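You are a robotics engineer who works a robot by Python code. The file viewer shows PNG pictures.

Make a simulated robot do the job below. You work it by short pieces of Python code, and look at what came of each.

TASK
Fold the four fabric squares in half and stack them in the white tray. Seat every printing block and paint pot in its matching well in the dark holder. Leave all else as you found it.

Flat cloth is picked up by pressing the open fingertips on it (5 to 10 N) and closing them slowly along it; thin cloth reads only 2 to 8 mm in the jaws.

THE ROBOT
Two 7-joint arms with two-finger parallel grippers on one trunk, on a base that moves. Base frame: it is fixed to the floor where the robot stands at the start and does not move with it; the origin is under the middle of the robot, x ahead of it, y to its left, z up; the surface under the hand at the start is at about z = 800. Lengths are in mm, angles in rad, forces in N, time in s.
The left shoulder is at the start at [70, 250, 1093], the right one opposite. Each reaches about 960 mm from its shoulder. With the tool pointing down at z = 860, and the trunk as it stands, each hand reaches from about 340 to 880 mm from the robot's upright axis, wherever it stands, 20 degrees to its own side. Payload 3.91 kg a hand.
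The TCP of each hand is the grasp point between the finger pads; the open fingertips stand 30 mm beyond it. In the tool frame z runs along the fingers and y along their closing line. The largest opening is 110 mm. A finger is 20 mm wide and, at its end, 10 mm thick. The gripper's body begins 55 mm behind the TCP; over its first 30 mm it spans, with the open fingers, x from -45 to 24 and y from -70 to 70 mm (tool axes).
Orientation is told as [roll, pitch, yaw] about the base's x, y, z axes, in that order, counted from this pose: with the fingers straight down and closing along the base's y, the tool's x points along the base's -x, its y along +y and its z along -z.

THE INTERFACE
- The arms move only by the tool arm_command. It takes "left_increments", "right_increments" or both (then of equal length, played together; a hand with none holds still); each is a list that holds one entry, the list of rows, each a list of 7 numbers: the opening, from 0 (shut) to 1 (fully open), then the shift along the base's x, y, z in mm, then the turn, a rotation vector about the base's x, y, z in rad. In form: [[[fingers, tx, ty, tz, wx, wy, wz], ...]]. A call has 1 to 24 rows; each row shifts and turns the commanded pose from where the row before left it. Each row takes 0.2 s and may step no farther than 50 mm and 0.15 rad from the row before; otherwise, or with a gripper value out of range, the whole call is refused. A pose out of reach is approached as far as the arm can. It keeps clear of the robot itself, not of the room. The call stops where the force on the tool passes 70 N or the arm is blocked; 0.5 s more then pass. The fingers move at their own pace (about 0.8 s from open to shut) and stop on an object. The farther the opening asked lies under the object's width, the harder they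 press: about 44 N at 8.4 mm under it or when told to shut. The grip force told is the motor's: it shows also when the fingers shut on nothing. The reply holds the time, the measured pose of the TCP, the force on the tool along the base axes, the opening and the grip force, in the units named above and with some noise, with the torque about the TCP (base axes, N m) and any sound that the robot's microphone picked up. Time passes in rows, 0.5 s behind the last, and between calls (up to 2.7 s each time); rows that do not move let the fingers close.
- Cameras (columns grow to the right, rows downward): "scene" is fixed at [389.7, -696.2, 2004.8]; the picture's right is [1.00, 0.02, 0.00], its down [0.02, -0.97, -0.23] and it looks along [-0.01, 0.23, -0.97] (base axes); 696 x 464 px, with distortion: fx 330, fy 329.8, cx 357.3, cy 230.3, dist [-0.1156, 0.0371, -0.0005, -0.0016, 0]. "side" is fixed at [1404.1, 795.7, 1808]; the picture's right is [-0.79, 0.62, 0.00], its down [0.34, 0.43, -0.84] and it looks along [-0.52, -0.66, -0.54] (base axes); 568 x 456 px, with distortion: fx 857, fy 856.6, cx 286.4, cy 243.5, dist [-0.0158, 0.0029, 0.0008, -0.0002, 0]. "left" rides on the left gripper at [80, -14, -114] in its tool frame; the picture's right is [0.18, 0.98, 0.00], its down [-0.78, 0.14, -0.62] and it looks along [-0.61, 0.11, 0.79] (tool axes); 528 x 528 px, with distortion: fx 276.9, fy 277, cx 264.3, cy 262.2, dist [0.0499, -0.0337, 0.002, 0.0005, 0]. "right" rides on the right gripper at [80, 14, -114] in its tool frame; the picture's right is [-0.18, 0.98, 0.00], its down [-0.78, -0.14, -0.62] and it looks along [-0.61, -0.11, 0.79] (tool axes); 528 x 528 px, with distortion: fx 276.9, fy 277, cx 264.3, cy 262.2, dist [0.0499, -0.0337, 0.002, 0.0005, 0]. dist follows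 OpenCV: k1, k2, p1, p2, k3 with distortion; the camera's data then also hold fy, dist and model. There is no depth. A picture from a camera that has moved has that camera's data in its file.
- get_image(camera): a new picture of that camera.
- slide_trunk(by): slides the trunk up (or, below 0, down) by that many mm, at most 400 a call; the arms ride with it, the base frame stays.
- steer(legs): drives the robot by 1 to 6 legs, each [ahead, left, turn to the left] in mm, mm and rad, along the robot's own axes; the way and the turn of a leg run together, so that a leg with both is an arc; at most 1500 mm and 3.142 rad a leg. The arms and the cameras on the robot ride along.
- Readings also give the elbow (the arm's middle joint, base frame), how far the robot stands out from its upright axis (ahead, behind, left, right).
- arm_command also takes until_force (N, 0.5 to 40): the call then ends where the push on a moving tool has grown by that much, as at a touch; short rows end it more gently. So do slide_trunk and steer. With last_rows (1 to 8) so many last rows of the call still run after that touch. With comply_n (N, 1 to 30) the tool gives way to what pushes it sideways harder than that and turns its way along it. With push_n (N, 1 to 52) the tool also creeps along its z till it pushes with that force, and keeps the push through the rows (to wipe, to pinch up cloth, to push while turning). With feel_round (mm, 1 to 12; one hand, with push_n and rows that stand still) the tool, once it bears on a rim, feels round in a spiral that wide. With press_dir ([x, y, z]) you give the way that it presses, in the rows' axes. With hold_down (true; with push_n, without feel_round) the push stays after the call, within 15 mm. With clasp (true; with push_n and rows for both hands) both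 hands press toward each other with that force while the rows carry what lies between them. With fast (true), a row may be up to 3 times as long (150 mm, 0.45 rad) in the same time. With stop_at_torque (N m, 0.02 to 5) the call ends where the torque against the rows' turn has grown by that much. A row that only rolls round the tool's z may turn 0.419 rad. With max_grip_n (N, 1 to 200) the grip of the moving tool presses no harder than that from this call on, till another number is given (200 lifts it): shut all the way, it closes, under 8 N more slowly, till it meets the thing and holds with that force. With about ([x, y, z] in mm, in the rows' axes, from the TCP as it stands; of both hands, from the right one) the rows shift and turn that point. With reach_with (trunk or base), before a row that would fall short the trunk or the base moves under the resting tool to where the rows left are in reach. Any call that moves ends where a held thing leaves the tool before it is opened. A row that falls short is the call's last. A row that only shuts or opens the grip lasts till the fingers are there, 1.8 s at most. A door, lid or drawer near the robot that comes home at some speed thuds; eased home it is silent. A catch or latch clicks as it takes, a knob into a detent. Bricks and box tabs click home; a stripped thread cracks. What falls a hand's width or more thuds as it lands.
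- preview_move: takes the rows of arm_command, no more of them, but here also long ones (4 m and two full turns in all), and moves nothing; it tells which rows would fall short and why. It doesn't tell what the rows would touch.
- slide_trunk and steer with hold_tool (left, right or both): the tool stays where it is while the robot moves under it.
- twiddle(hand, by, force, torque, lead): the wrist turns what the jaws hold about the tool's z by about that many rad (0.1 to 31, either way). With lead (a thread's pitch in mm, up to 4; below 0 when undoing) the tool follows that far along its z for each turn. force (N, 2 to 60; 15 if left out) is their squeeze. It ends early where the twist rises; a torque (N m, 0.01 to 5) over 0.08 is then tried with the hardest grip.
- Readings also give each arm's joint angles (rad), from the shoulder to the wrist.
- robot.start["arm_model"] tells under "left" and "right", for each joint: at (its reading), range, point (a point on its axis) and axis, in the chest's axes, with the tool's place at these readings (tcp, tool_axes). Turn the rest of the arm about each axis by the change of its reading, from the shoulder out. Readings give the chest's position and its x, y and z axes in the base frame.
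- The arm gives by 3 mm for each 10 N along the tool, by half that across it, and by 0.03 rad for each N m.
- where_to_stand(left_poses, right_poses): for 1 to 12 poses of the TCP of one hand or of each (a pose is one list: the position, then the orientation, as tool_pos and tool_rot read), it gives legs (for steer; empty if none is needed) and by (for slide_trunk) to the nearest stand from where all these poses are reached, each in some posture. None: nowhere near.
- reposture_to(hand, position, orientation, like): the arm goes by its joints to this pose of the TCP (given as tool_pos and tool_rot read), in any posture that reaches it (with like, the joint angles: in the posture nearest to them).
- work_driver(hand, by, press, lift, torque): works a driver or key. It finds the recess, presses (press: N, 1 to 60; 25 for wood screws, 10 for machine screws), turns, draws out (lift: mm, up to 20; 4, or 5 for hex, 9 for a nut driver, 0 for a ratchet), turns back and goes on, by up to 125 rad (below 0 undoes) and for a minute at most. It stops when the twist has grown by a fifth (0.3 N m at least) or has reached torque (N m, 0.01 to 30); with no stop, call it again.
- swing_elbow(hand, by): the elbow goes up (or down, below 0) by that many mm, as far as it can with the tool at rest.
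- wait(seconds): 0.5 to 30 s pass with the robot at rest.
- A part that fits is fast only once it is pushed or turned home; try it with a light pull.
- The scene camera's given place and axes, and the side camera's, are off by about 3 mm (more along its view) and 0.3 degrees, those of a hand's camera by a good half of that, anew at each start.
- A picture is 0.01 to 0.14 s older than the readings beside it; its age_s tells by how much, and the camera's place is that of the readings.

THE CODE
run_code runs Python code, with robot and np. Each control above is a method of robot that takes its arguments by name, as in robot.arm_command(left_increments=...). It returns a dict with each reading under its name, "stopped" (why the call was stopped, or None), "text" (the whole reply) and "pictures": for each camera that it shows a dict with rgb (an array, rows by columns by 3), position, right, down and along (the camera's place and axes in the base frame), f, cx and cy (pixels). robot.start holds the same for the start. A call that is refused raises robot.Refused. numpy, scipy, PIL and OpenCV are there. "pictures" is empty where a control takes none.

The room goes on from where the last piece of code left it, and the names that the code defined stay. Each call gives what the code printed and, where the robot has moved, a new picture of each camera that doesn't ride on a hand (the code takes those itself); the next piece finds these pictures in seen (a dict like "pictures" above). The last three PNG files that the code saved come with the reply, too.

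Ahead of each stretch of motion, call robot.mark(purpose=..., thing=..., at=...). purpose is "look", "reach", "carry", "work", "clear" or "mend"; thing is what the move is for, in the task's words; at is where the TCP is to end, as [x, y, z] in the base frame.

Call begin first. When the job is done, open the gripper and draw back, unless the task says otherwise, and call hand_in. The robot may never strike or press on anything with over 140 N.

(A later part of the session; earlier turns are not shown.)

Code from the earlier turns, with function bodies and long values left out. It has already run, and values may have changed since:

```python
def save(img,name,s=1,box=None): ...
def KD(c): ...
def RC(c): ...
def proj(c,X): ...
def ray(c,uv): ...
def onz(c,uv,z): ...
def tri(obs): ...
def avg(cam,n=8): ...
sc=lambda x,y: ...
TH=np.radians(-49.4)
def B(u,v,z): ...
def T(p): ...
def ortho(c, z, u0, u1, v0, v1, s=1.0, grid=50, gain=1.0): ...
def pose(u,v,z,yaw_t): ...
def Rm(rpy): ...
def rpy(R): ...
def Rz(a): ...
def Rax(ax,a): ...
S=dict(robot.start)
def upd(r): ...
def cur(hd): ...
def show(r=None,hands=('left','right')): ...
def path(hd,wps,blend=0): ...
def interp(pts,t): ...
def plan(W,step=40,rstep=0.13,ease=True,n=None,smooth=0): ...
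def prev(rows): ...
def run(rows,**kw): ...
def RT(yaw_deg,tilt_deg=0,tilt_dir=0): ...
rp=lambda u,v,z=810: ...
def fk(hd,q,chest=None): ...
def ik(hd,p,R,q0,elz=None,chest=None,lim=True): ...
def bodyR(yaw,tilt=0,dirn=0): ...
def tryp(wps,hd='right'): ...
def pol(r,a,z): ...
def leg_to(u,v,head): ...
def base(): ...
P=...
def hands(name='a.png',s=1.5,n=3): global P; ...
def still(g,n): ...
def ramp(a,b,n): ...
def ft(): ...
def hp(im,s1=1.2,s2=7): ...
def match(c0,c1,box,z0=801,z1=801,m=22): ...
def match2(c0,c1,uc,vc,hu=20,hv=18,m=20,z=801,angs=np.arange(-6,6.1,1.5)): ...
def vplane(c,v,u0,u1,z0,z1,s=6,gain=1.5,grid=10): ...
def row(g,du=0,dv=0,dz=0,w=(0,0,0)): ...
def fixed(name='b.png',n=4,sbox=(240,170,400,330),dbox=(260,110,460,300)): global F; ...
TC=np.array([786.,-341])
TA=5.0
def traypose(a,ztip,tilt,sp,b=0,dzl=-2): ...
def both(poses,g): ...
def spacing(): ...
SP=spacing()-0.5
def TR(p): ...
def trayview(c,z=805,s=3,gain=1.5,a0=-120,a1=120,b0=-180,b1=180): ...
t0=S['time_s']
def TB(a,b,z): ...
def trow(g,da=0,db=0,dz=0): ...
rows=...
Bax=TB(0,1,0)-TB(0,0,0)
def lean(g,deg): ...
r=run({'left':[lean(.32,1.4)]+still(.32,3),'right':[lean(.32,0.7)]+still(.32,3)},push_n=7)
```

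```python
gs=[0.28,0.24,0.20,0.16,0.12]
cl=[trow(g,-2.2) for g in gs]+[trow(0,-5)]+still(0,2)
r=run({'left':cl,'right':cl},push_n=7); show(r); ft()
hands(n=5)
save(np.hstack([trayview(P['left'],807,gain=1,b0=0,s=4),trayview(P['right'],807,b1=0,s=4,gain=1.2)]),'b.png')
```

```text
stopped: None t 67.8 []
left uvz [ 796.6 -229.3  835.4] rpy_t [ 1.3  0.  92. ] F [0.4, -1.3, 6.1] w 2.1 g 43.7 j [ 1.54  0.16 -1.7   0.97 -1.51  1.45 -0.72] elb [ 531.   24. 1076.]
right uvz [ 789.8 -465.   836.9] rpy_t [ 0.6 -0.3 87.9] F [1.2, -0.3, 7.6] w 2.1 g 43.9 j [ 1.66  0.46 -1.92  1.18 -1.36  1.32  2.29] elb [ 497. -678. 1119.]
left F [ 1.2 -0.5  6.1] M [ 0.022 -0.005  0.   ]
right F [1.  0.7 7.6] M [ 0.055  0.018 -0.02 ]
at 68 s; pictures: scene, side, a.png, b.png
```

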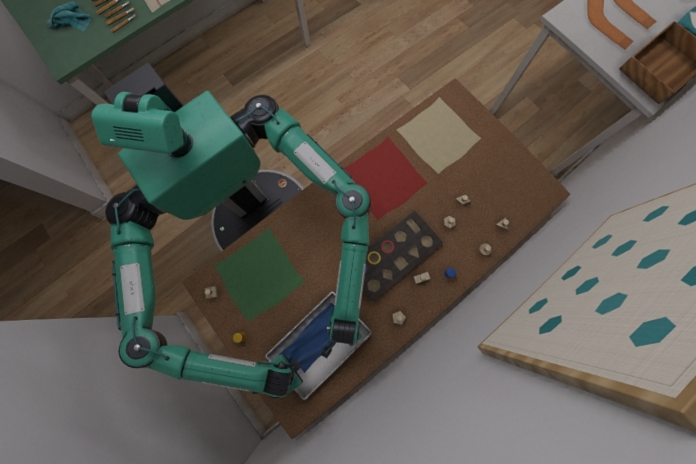

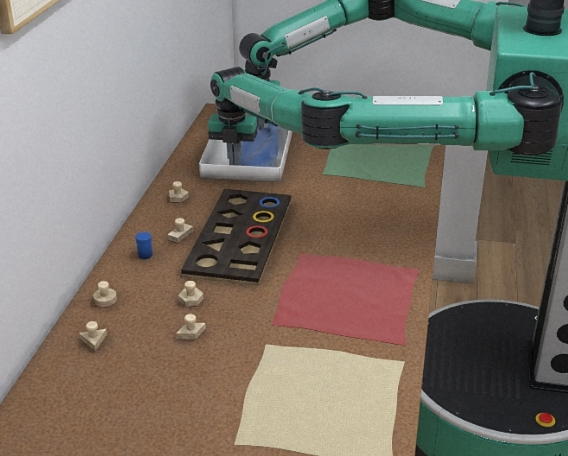

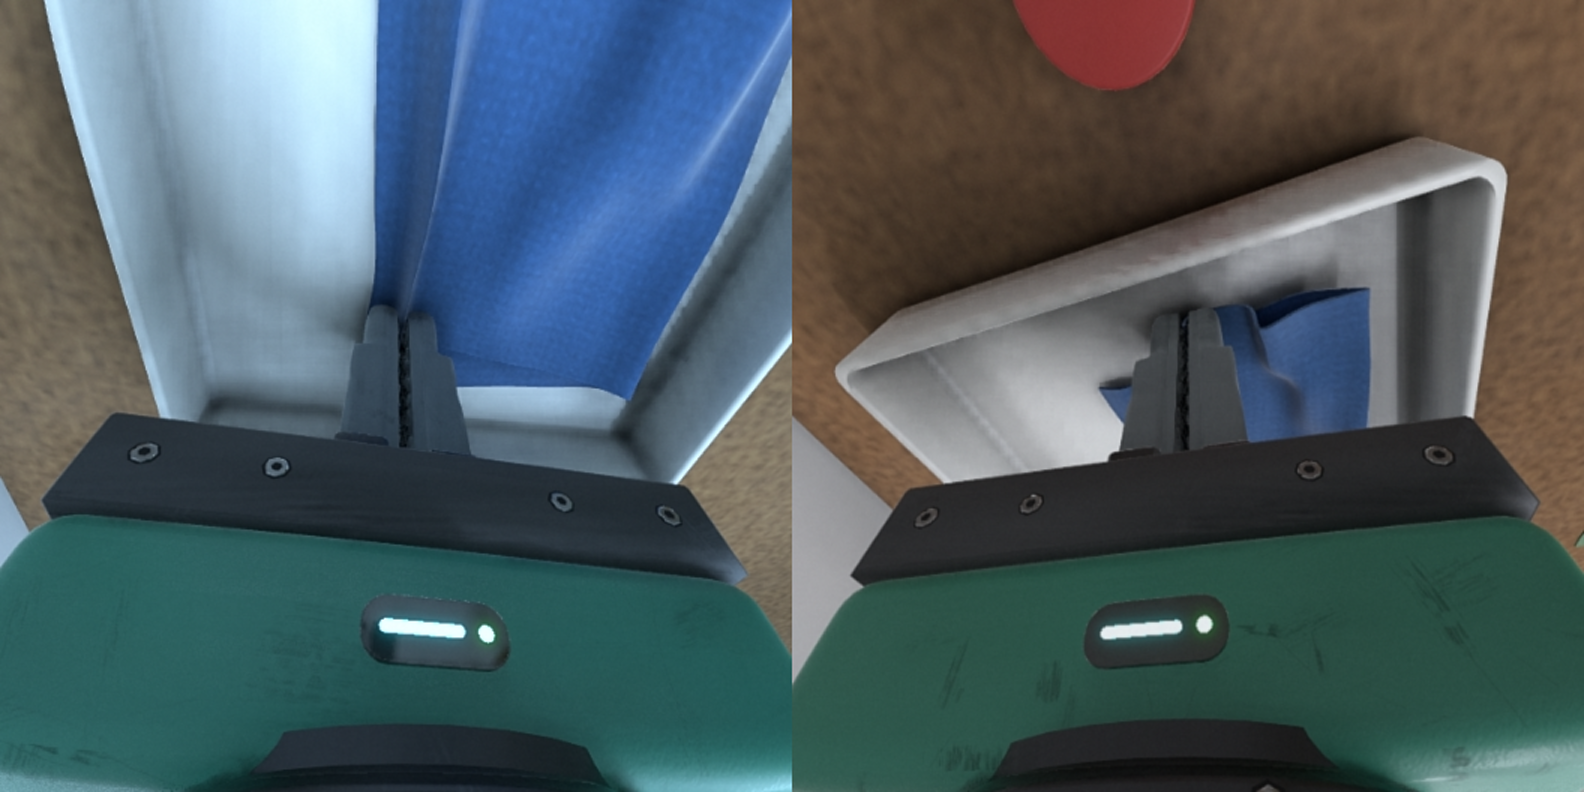

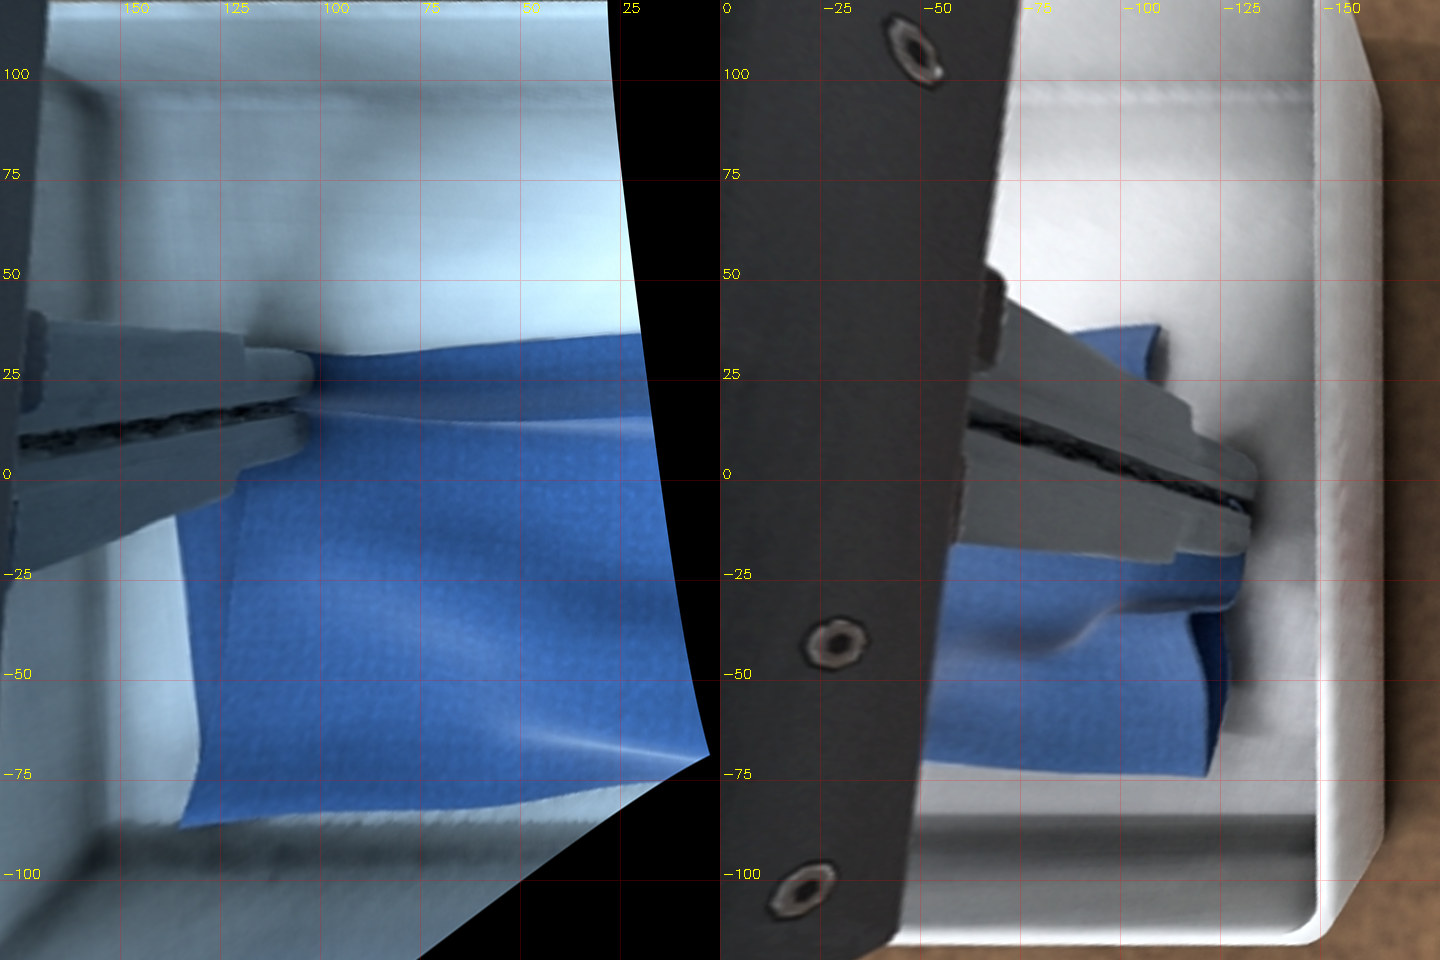

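```python
SP=spacing()-1; print(SP)
robot.mark(purpose='work',thing='blue fabric square',at=list(map(float,traypose(-25,915,0,SP)['left'][0])))
pl,Rl=cur('left'); pr,Rr=cur('right')
w0={'left':(pl+[0,0,14],Rl),'right':(pr+[0,0,14],Rr)}
rows=plan(both([w0,traypose(-10,870,0,SP),traypose(-25,915,0,SP)],0),step=16,smooth=1)
r=run(rows); show(r); hands(); fixed(sbox=(250,270,390,410),dbox=(170,40,340,200))
```

```text
234.79397787051303
stopped: None t 70.2 []
left uvz [ 750.9 -225.7  939.6] rpy_t [ 0.2  0.2 94.8] F [-0.6, -0.1, 0.0] w 2.1 g 43.9 j [ 1.68  0.27 -1.65  1.25 -1.45  1.56 -0.52] elb [ 521.   70. 1134.]
right uvz [ 770.9 -460.2  941.8] rpy_t [ 0.3  0.2 95. ] F [0.2, 0.1, 0.2] w 2.1 g 44.6 j [ 1.81  0.5  -1.86  1.29 -1.32  1.46  2.23] elb [ 482. -694. 1171.]
at 70 s; pictures: scene, side, a.png, b.png
```

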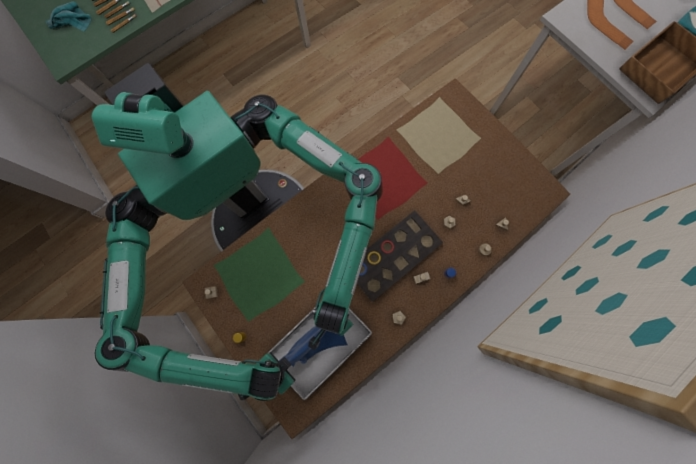

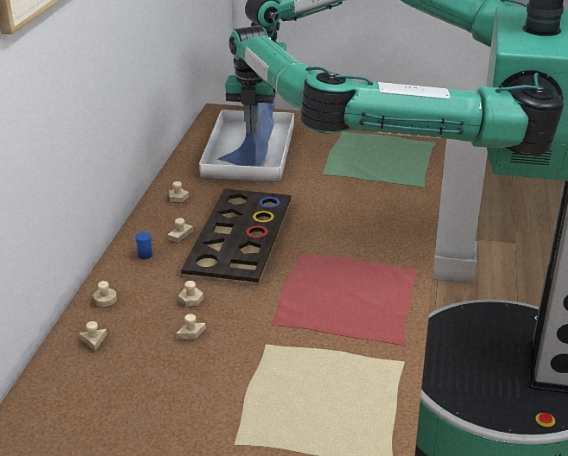

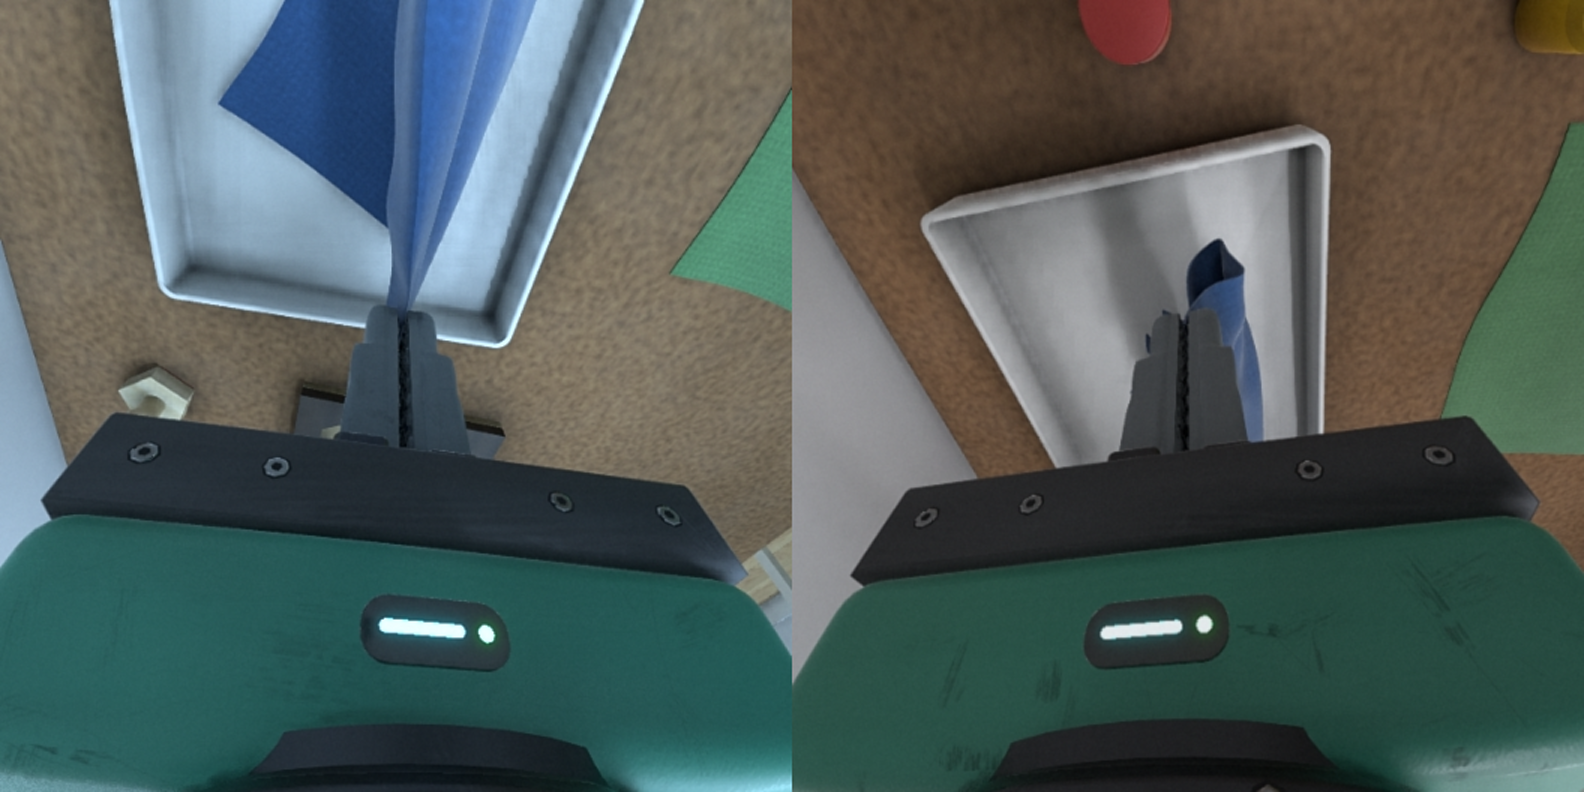

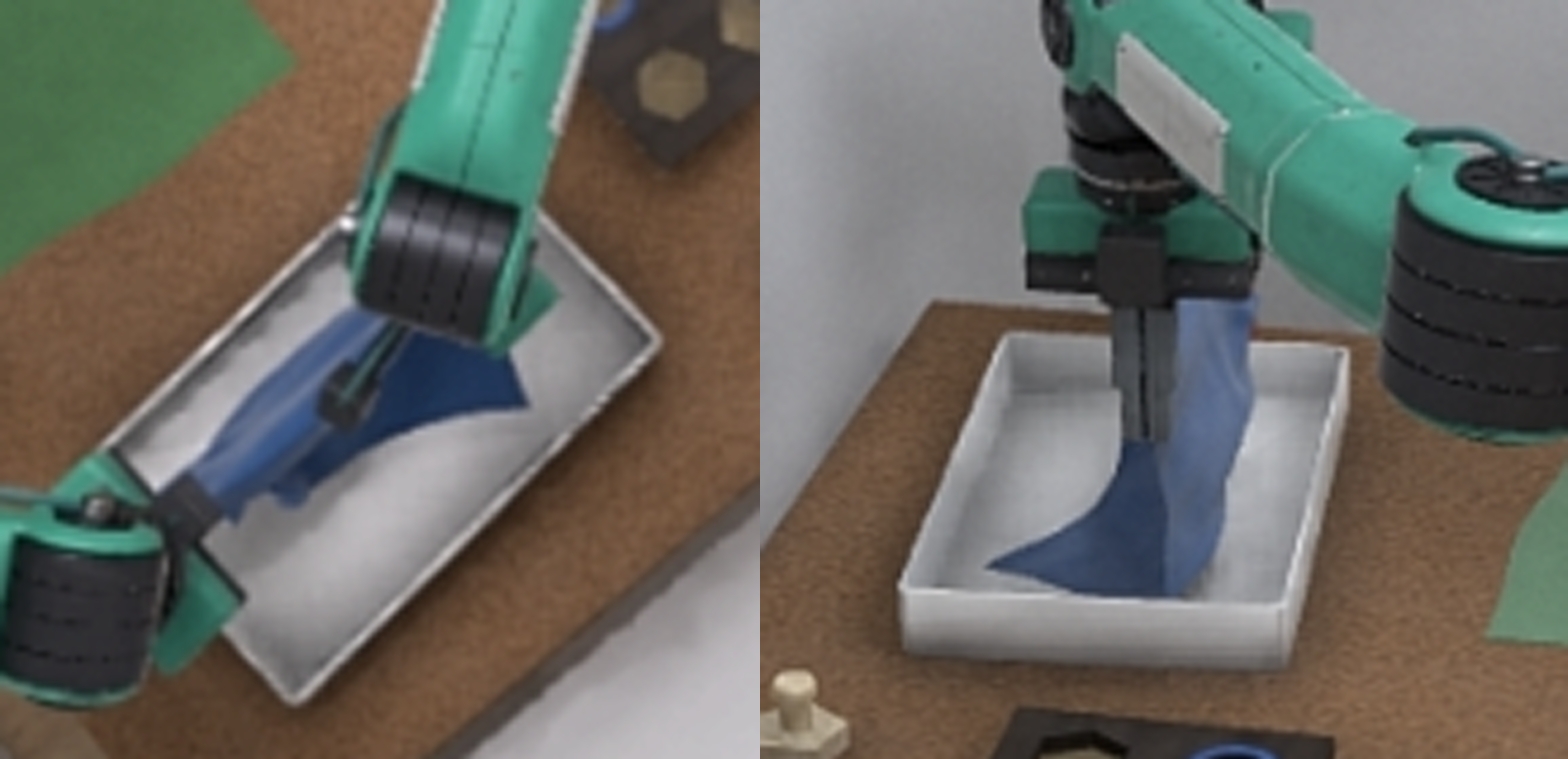

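```python
hands(n=8); F={c:avg(c,12) for c in ['scene','side']}
save(np.clip(P['right']['rgb'][130:310,200:340]*1.6,0,255).astype(np.uint8),'a.png',5)
save(trayview(F['scene'],860,4,1.9,-90,90,-180,150),'b.png')
save(np.clip(F['side']['rgb'][80:180,205:300]*1.2,0,255).astype(np.uint8),'c.png',9)
```

```text
at 70 s; pictures: a.png, b.png, c.png
```

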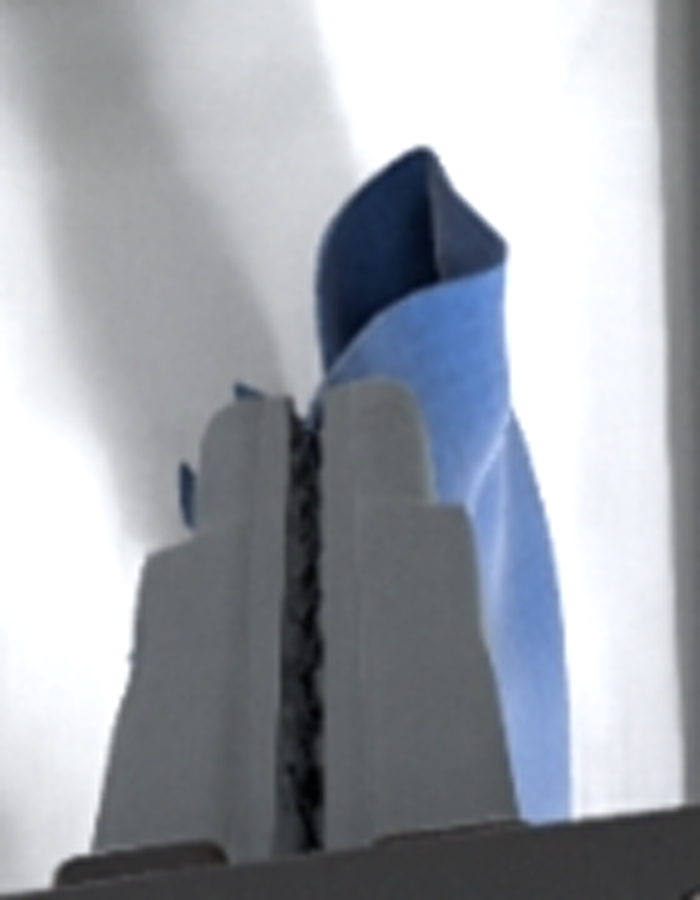

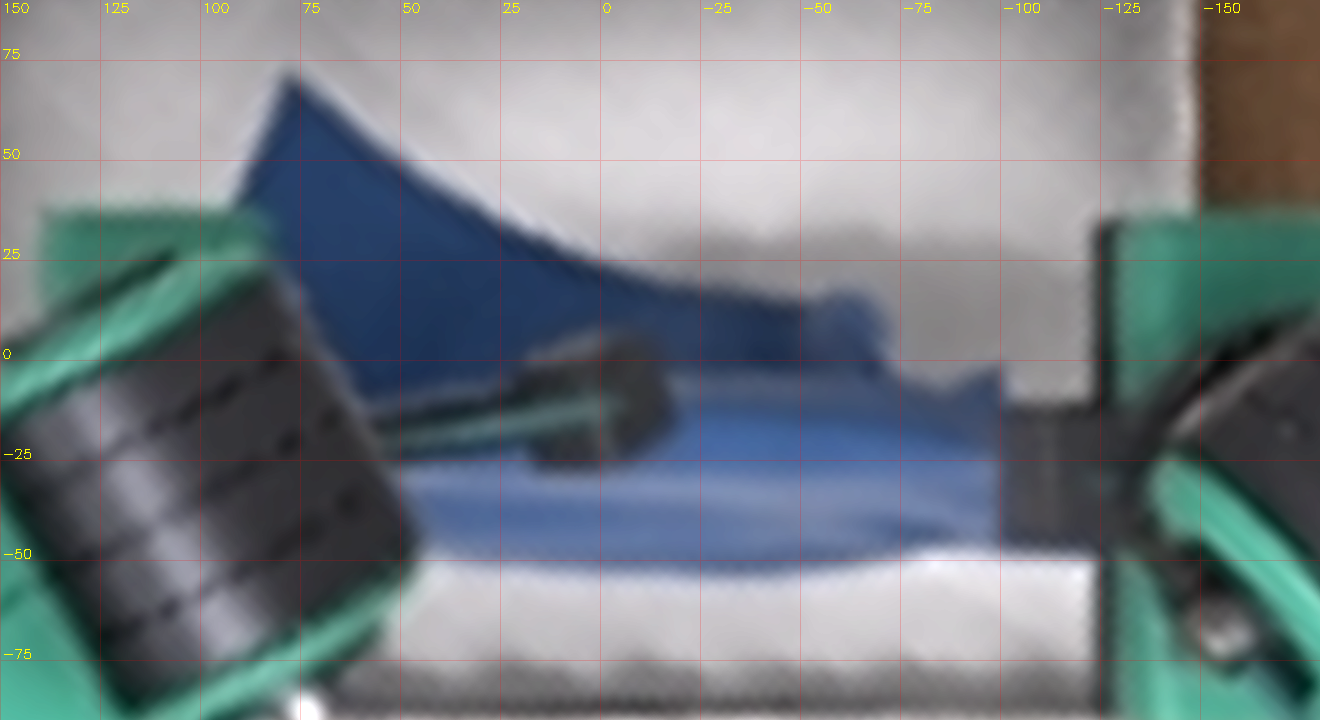

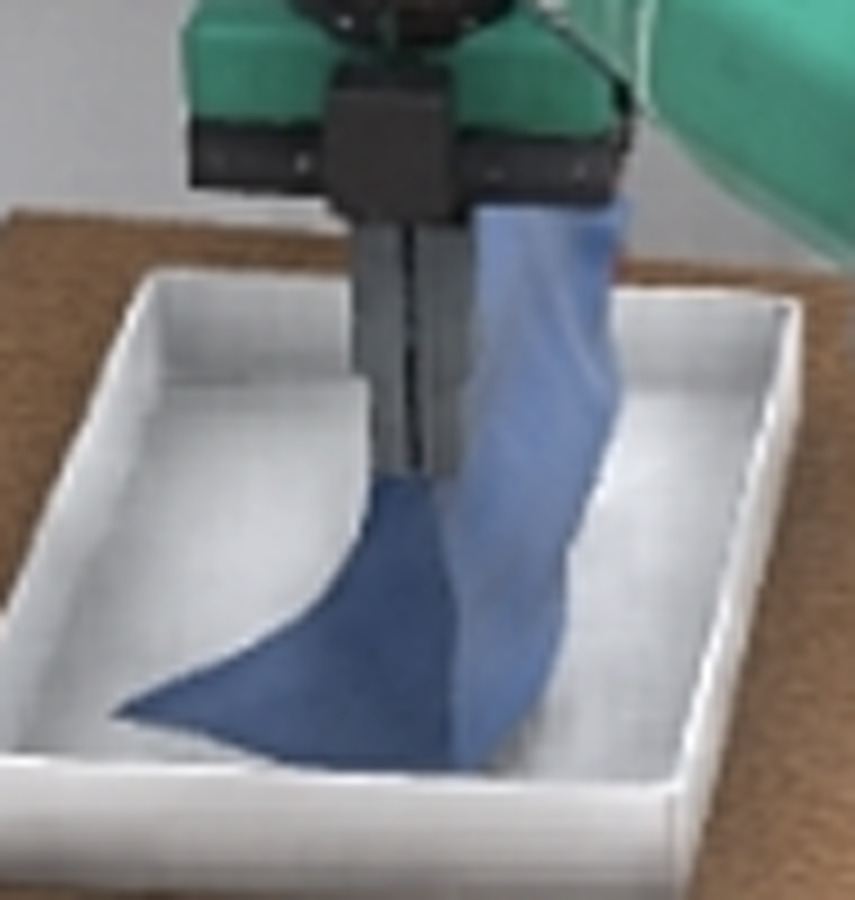

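```python
def tp(a,b,ztip,tilt=0,yaw=0):
    R=RT(90+TA+yaw,tilt,TA); return (TB(a,b,ztip)-30*R[:,2],R)
robot.mark(purpose='mend',thing='blue fabric square',at=list(map(float,tp(-15,105,818)[0])))
W={'left':[(*tp(-35,110,865),0),(*tp(-25,107,840),0),(*tp(-15,106,818),0)],
   'right':[(*tp(14,-119,862),0),(*tp(14,-123,840),0),(*tp(0,-126,817),0)]}
r=run(plan(W,step=14,smooth=1)); show(r); hands(); fixed(sbox=(250,270,390,410),dbox=(170,40,340,200))
save(np.hstack([trayview(P['left'],807,gain=1,b0=0,s=4),trayview(P['right'],807,b1=0,s=4,gain=1.2)]),'c.png')
```

```text
stopped: None t 72.7 []
left uvz [ 761.4 -237.4  847.9] rpy_t [-0.1 -0.2 95.3] F [-0.6, -0.2, 0.4] w 2.1 g 43.7 j [ 1.56  0.22 -1.7   1.18 -1.54  1.45 -0.52] elb [ 527.   51. 1086.]
right uvz [ 796.8 -466.5  847.3] rpy_t [-0.1  0.1 95. ] F [0.2, 0.3, 0.3] w 2.1 g 44.1 j [ 1.66  0.46 -1.89  1.17 -1.39  1.34  2.16] elb [ 497. -678. 1120.]
at 73 s; pictures: scene, side, a.png, b.png, c.png
```

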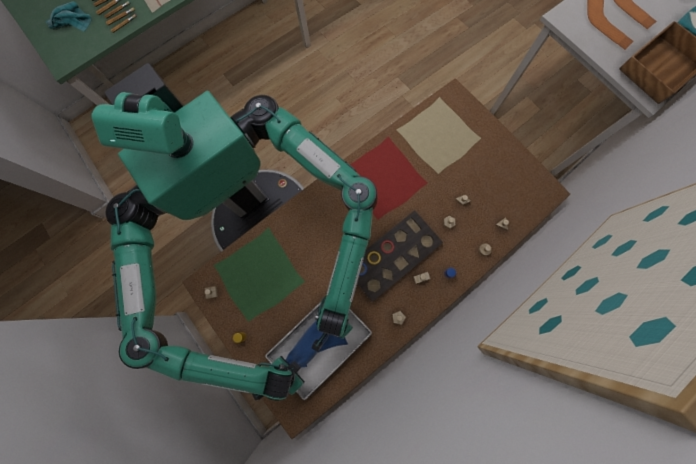

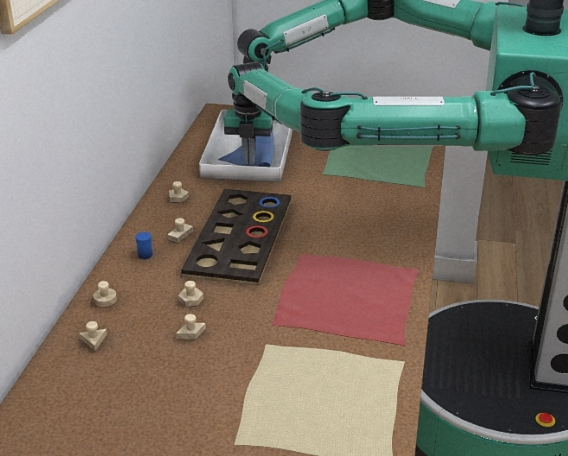

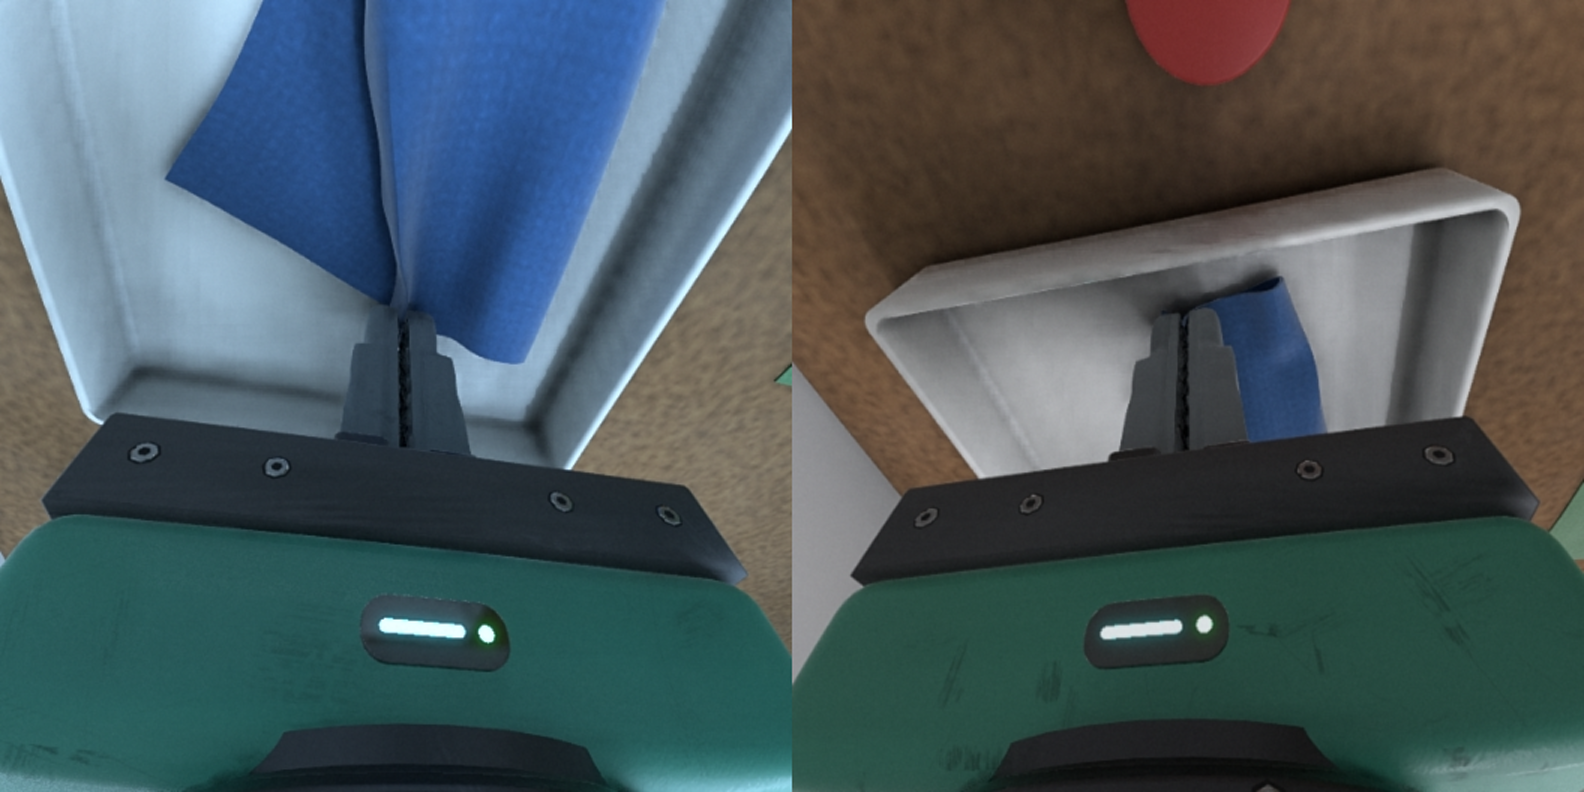

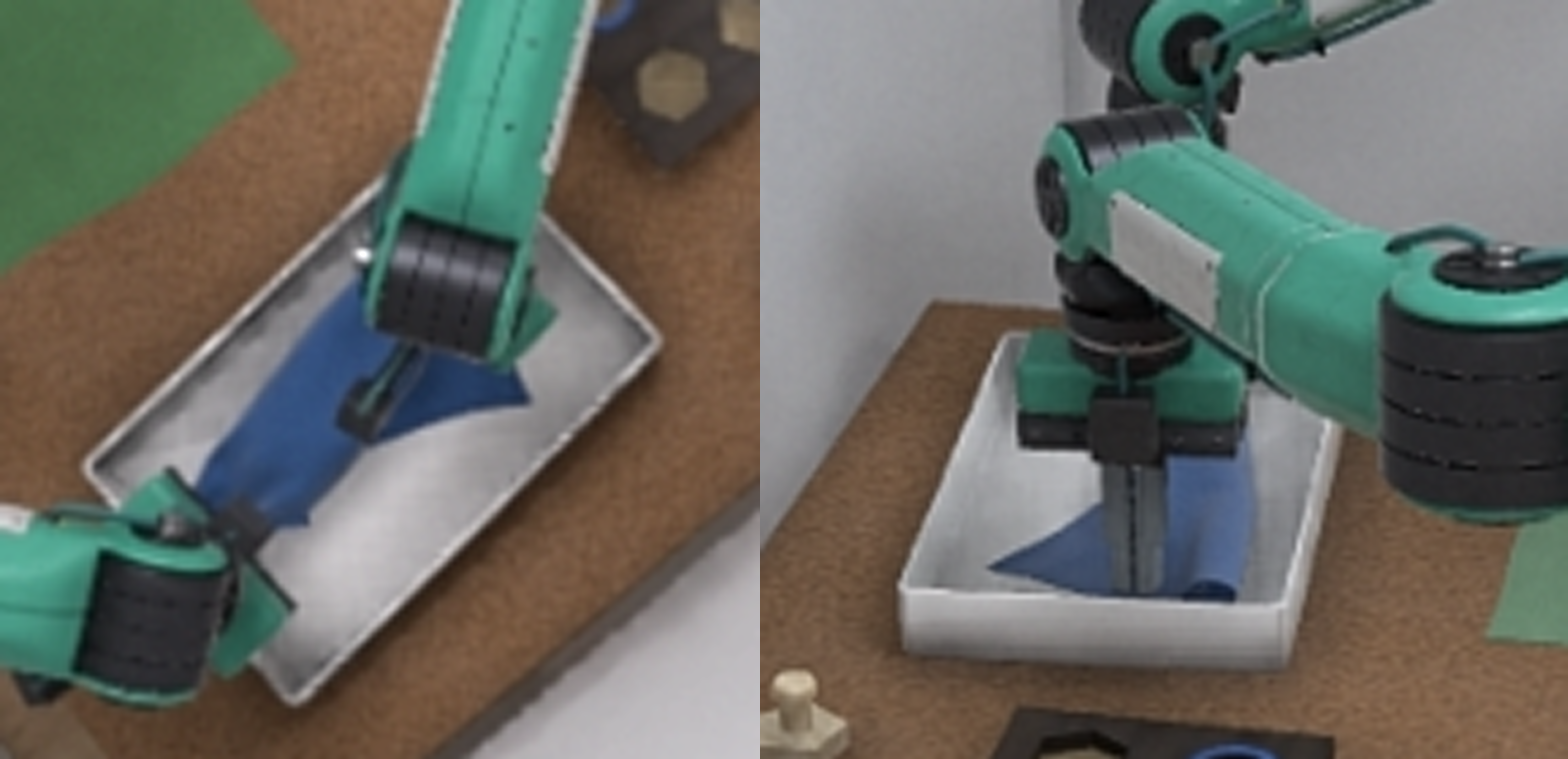

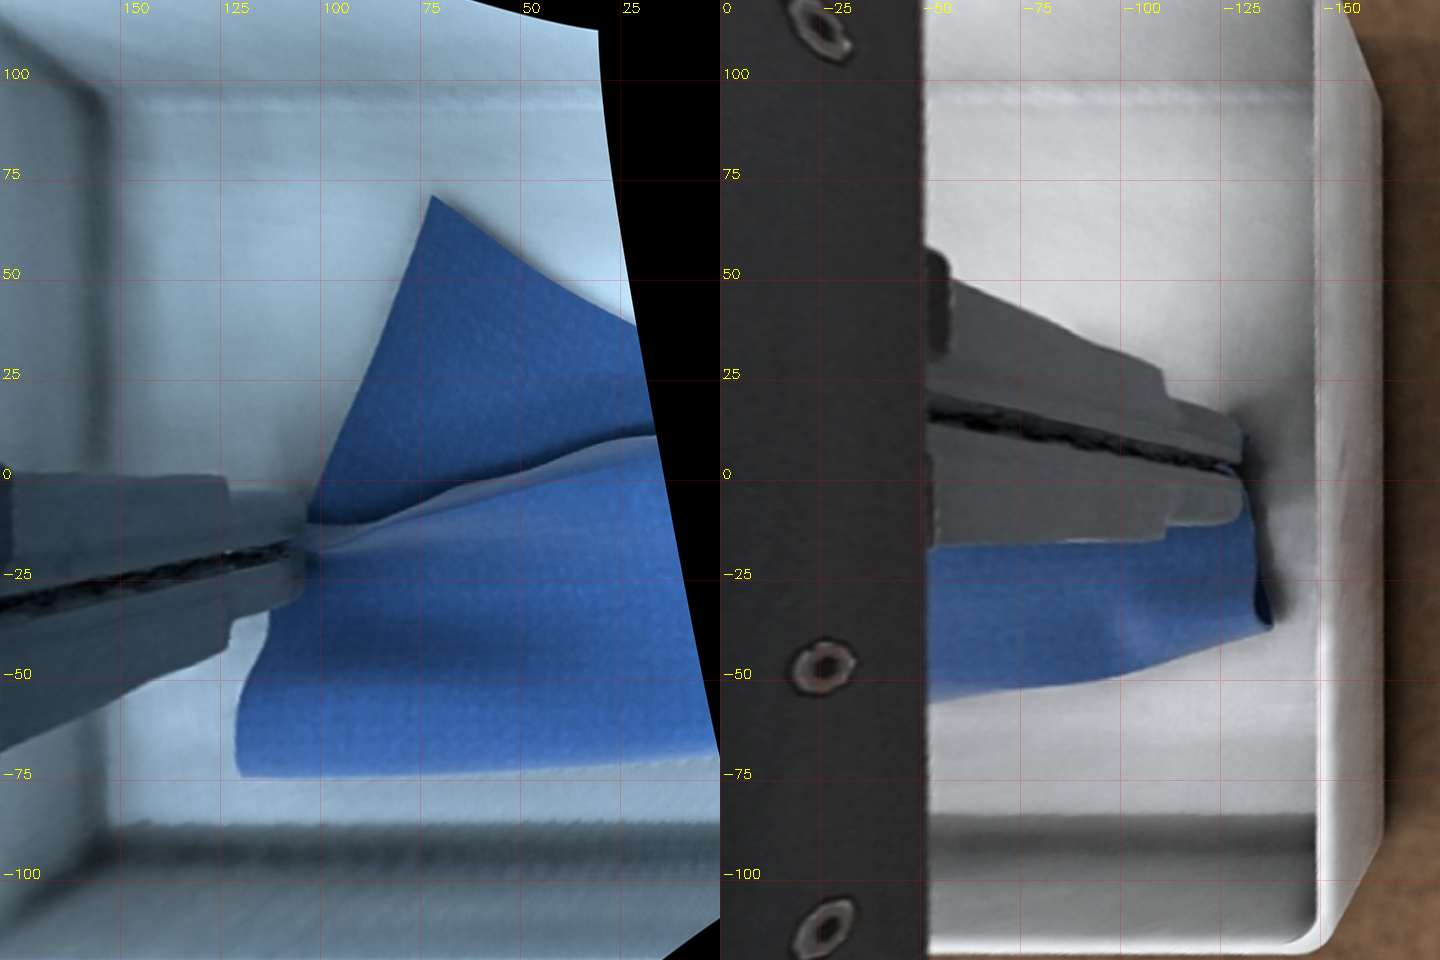

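```python
robot.mark(purpose='mend',thing='blue fabric square',at=list(map(float,tp(10,-135,900)[0])))
r=run({'right':still(0.26,2)+plan({'right':[(*tp(10,-135,900),0.26)]},step=22)['right'][:0]})
r=run(plan({'right':[(*tp(10,-122,900),0.3)]},step=24)); show(r); hands(n=6)
save(trayview(P['right'],807,b1=40,s=5,gain=1.3,a0=-100,a1=100),'b.png')
save(trayview(avg('scene',10),810,3,1.7),'c.png')
```

```text
stopped: None t 75.0 []
left uvz [ 761.8 -237.2  847.7] rpy_t [-0.1 -0.2 95.3] F [-0.5, -0.3, 0.5] w 2.1 g 44.2 j [ 1.56  0.22 -1.7   1.18 -1.54  1.44 -0.52] elb [ 527.   51. 1086.]
right uvz [ 807.1 -461.8  929.8] rpy_t [-0.3  0.4 94.9] F [-0.1, 0.1, 0.1] w 31.1 g 0.0 j [ 1.77  0.43 -1.87  1.13 -1.32  1.45  2.14] elb [ 496. -669. 1161.]
at 75 s; pictures: scene, side, a.png, b.png, c.png
```

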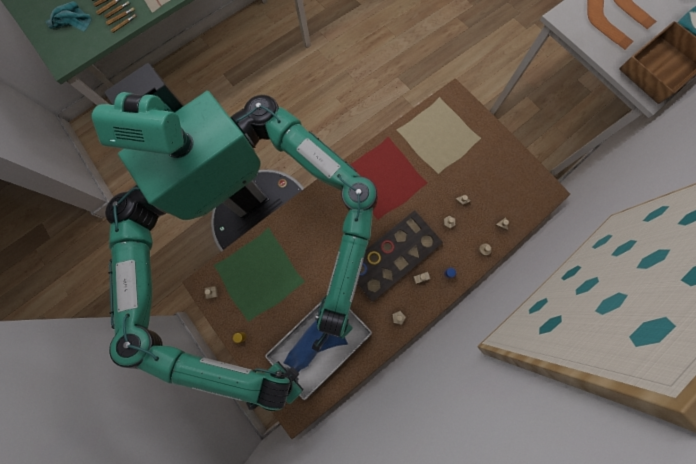

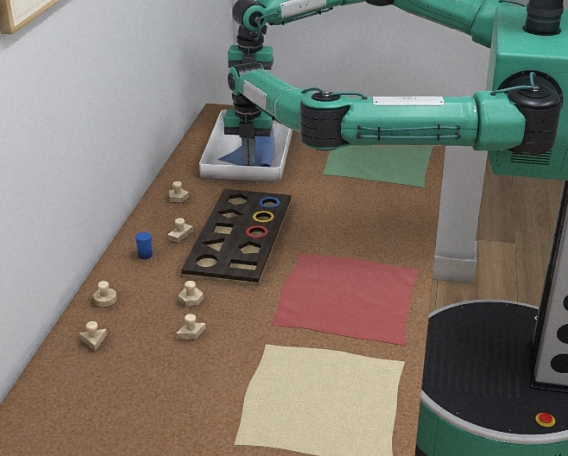

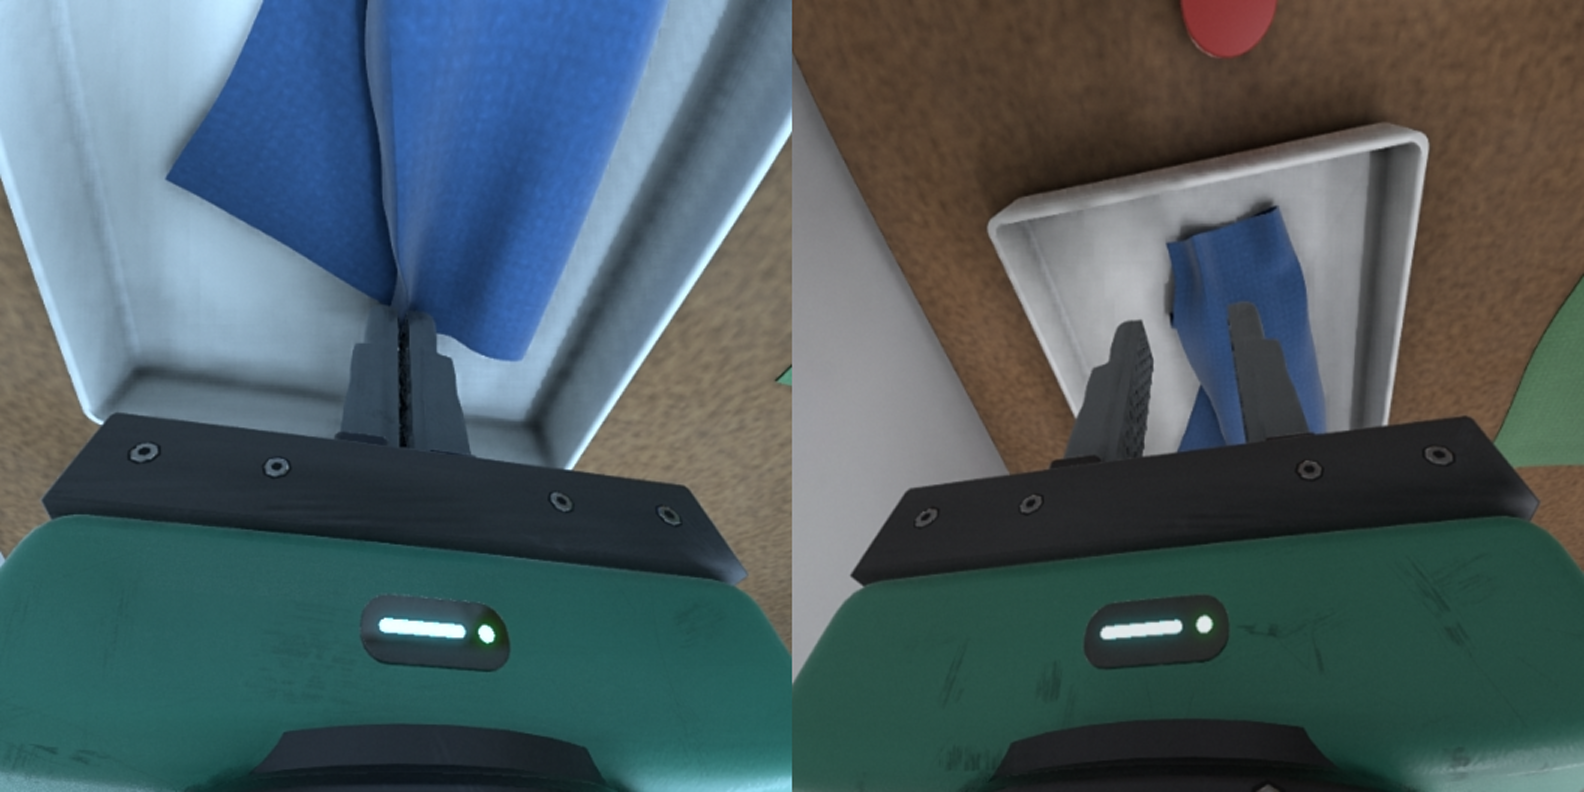

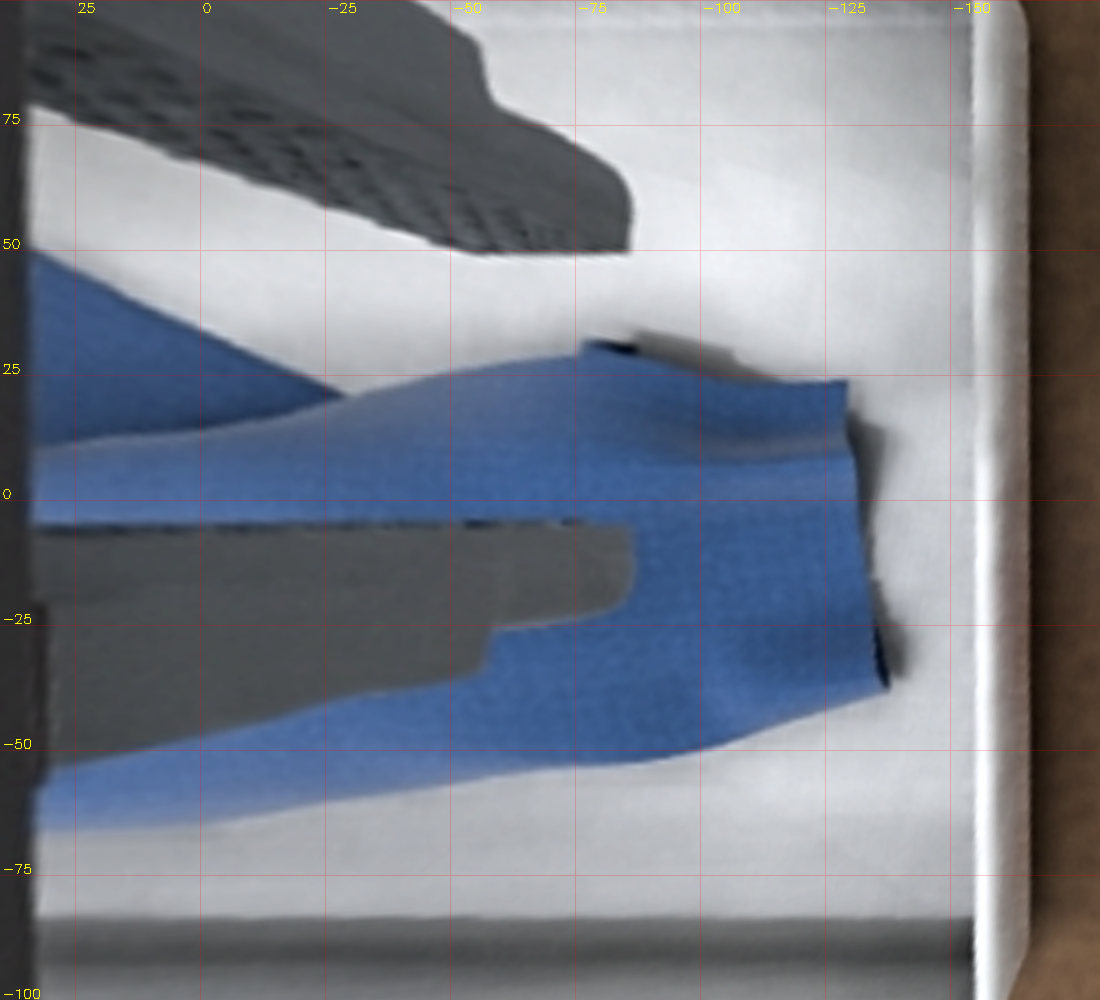

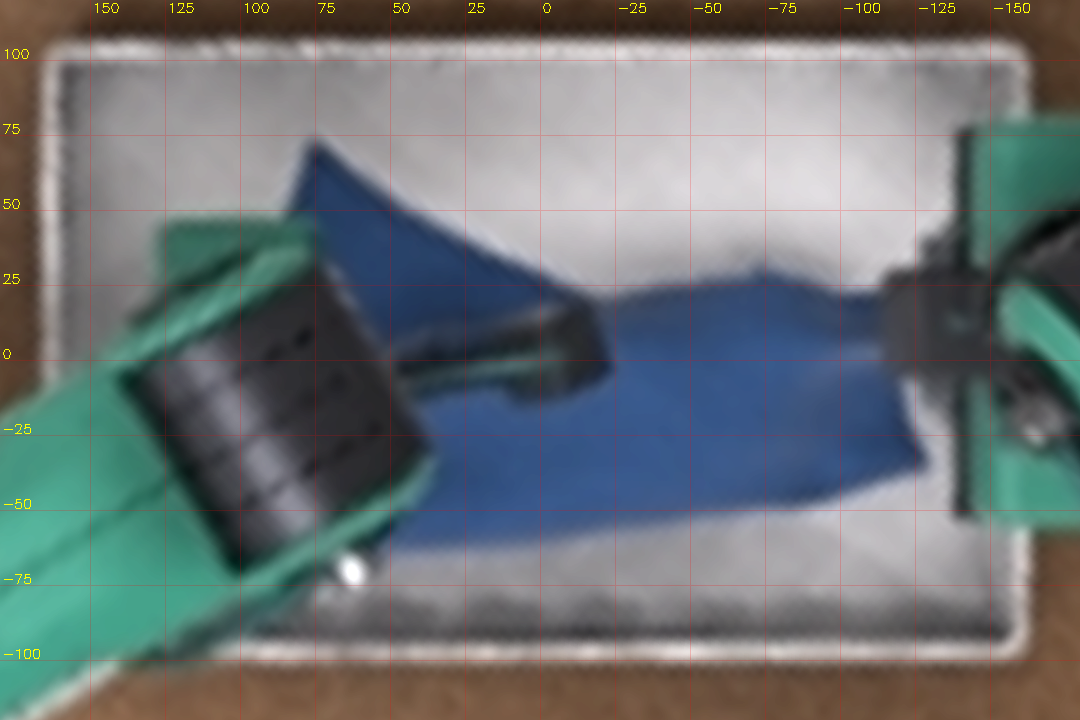

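```python
W={'left':[(TB(-20,110,1050),RT(94),0),(B(700,-215,1190),RT(92),0),(B(630,-200,1225),RT(90),0)],
   'right':[(B(770,-470,975),RT(93,15,90),0.35),(B(690,-440,1000),RT(91,42,90),0.45),(B(630,-390,1010),RT(90,65,90),0.5)]}
rows=plan(W,step=28,rstep=0.12,smooth=2); print(len(rows['left'])); r=prev(rows)
q,e,el=ik('right',B(630,-390,1010),RT(90,65,90),S['right_joint angles']); print(q.round(2),e,T(el))
q,e,el=ik('right',B(630,-240,1000),RT(90,75,90),q); print(q.round(2),e,T(el))
q,e,el=ik('left',B(630,-200,1225),RT(90),S['left_joint angles']); print(q.round(2),e,T(el))
```

```text
18
every row is in reach
[ 1.48  0.96 -1.45  1.84 -0.71  0.83  2.1 ] 0.002086132213443953 [ 377.72383602 -832.91984941 1071.69929561]
[ 1.4   0.67 -1.46  1.81 -0.74  0.53  2.13] 0.0005576946564337413 [ 454.24253629 -749.5414214  1039.46239746]
[ 2.06  0.35 -1.44  1.38 -1.15  1.94 -0.43] 0.0006764724111852171 [ 469.33675883  103.07612919 1274.96803393]
at 75 s; pictures: scene, side
```

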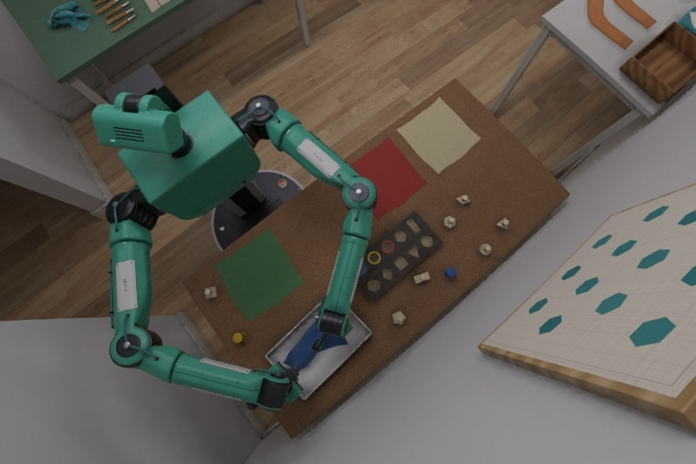

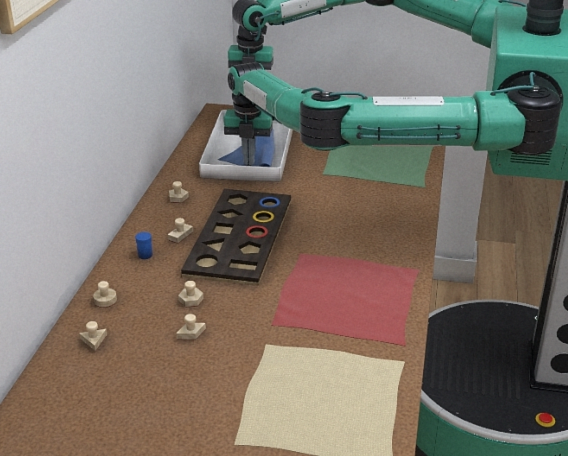

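```python
robot.mark(purpose='mend',thing='blue fabric square',at=list(map(float,B(630,-200,1225))))
r=run(rows); show(r); hands(); fixed(sbox=(240,220,390,370),dbox=(200,0,400,200))
```

```text
stopped: None t 79.0 []
left uvz [ 629.6 -200.1 1226. ] rpy_t [ 0.   0.  89.8] F [-0.4, -0.1, -0.1] w 2.1 g 44.0 j [ 2.2   0.37 -1.64  1.39 -1.02  1.82 -0.5 ] elb [ 442.  106. 1315.]
right uvz [ 629.8 -390.2 1010. ] rpy_t [ -0.5 -65.2  90.5] F [-1.1, 0.0, 0.3] w 54.1 g 0.1 j [ 1.47  0.96 -1.44  1.85 -0.73  0.83  2.11] elb [ 375. -834. 1069.]
at 81 s; pictures: scene, side, a.png, b.png
```

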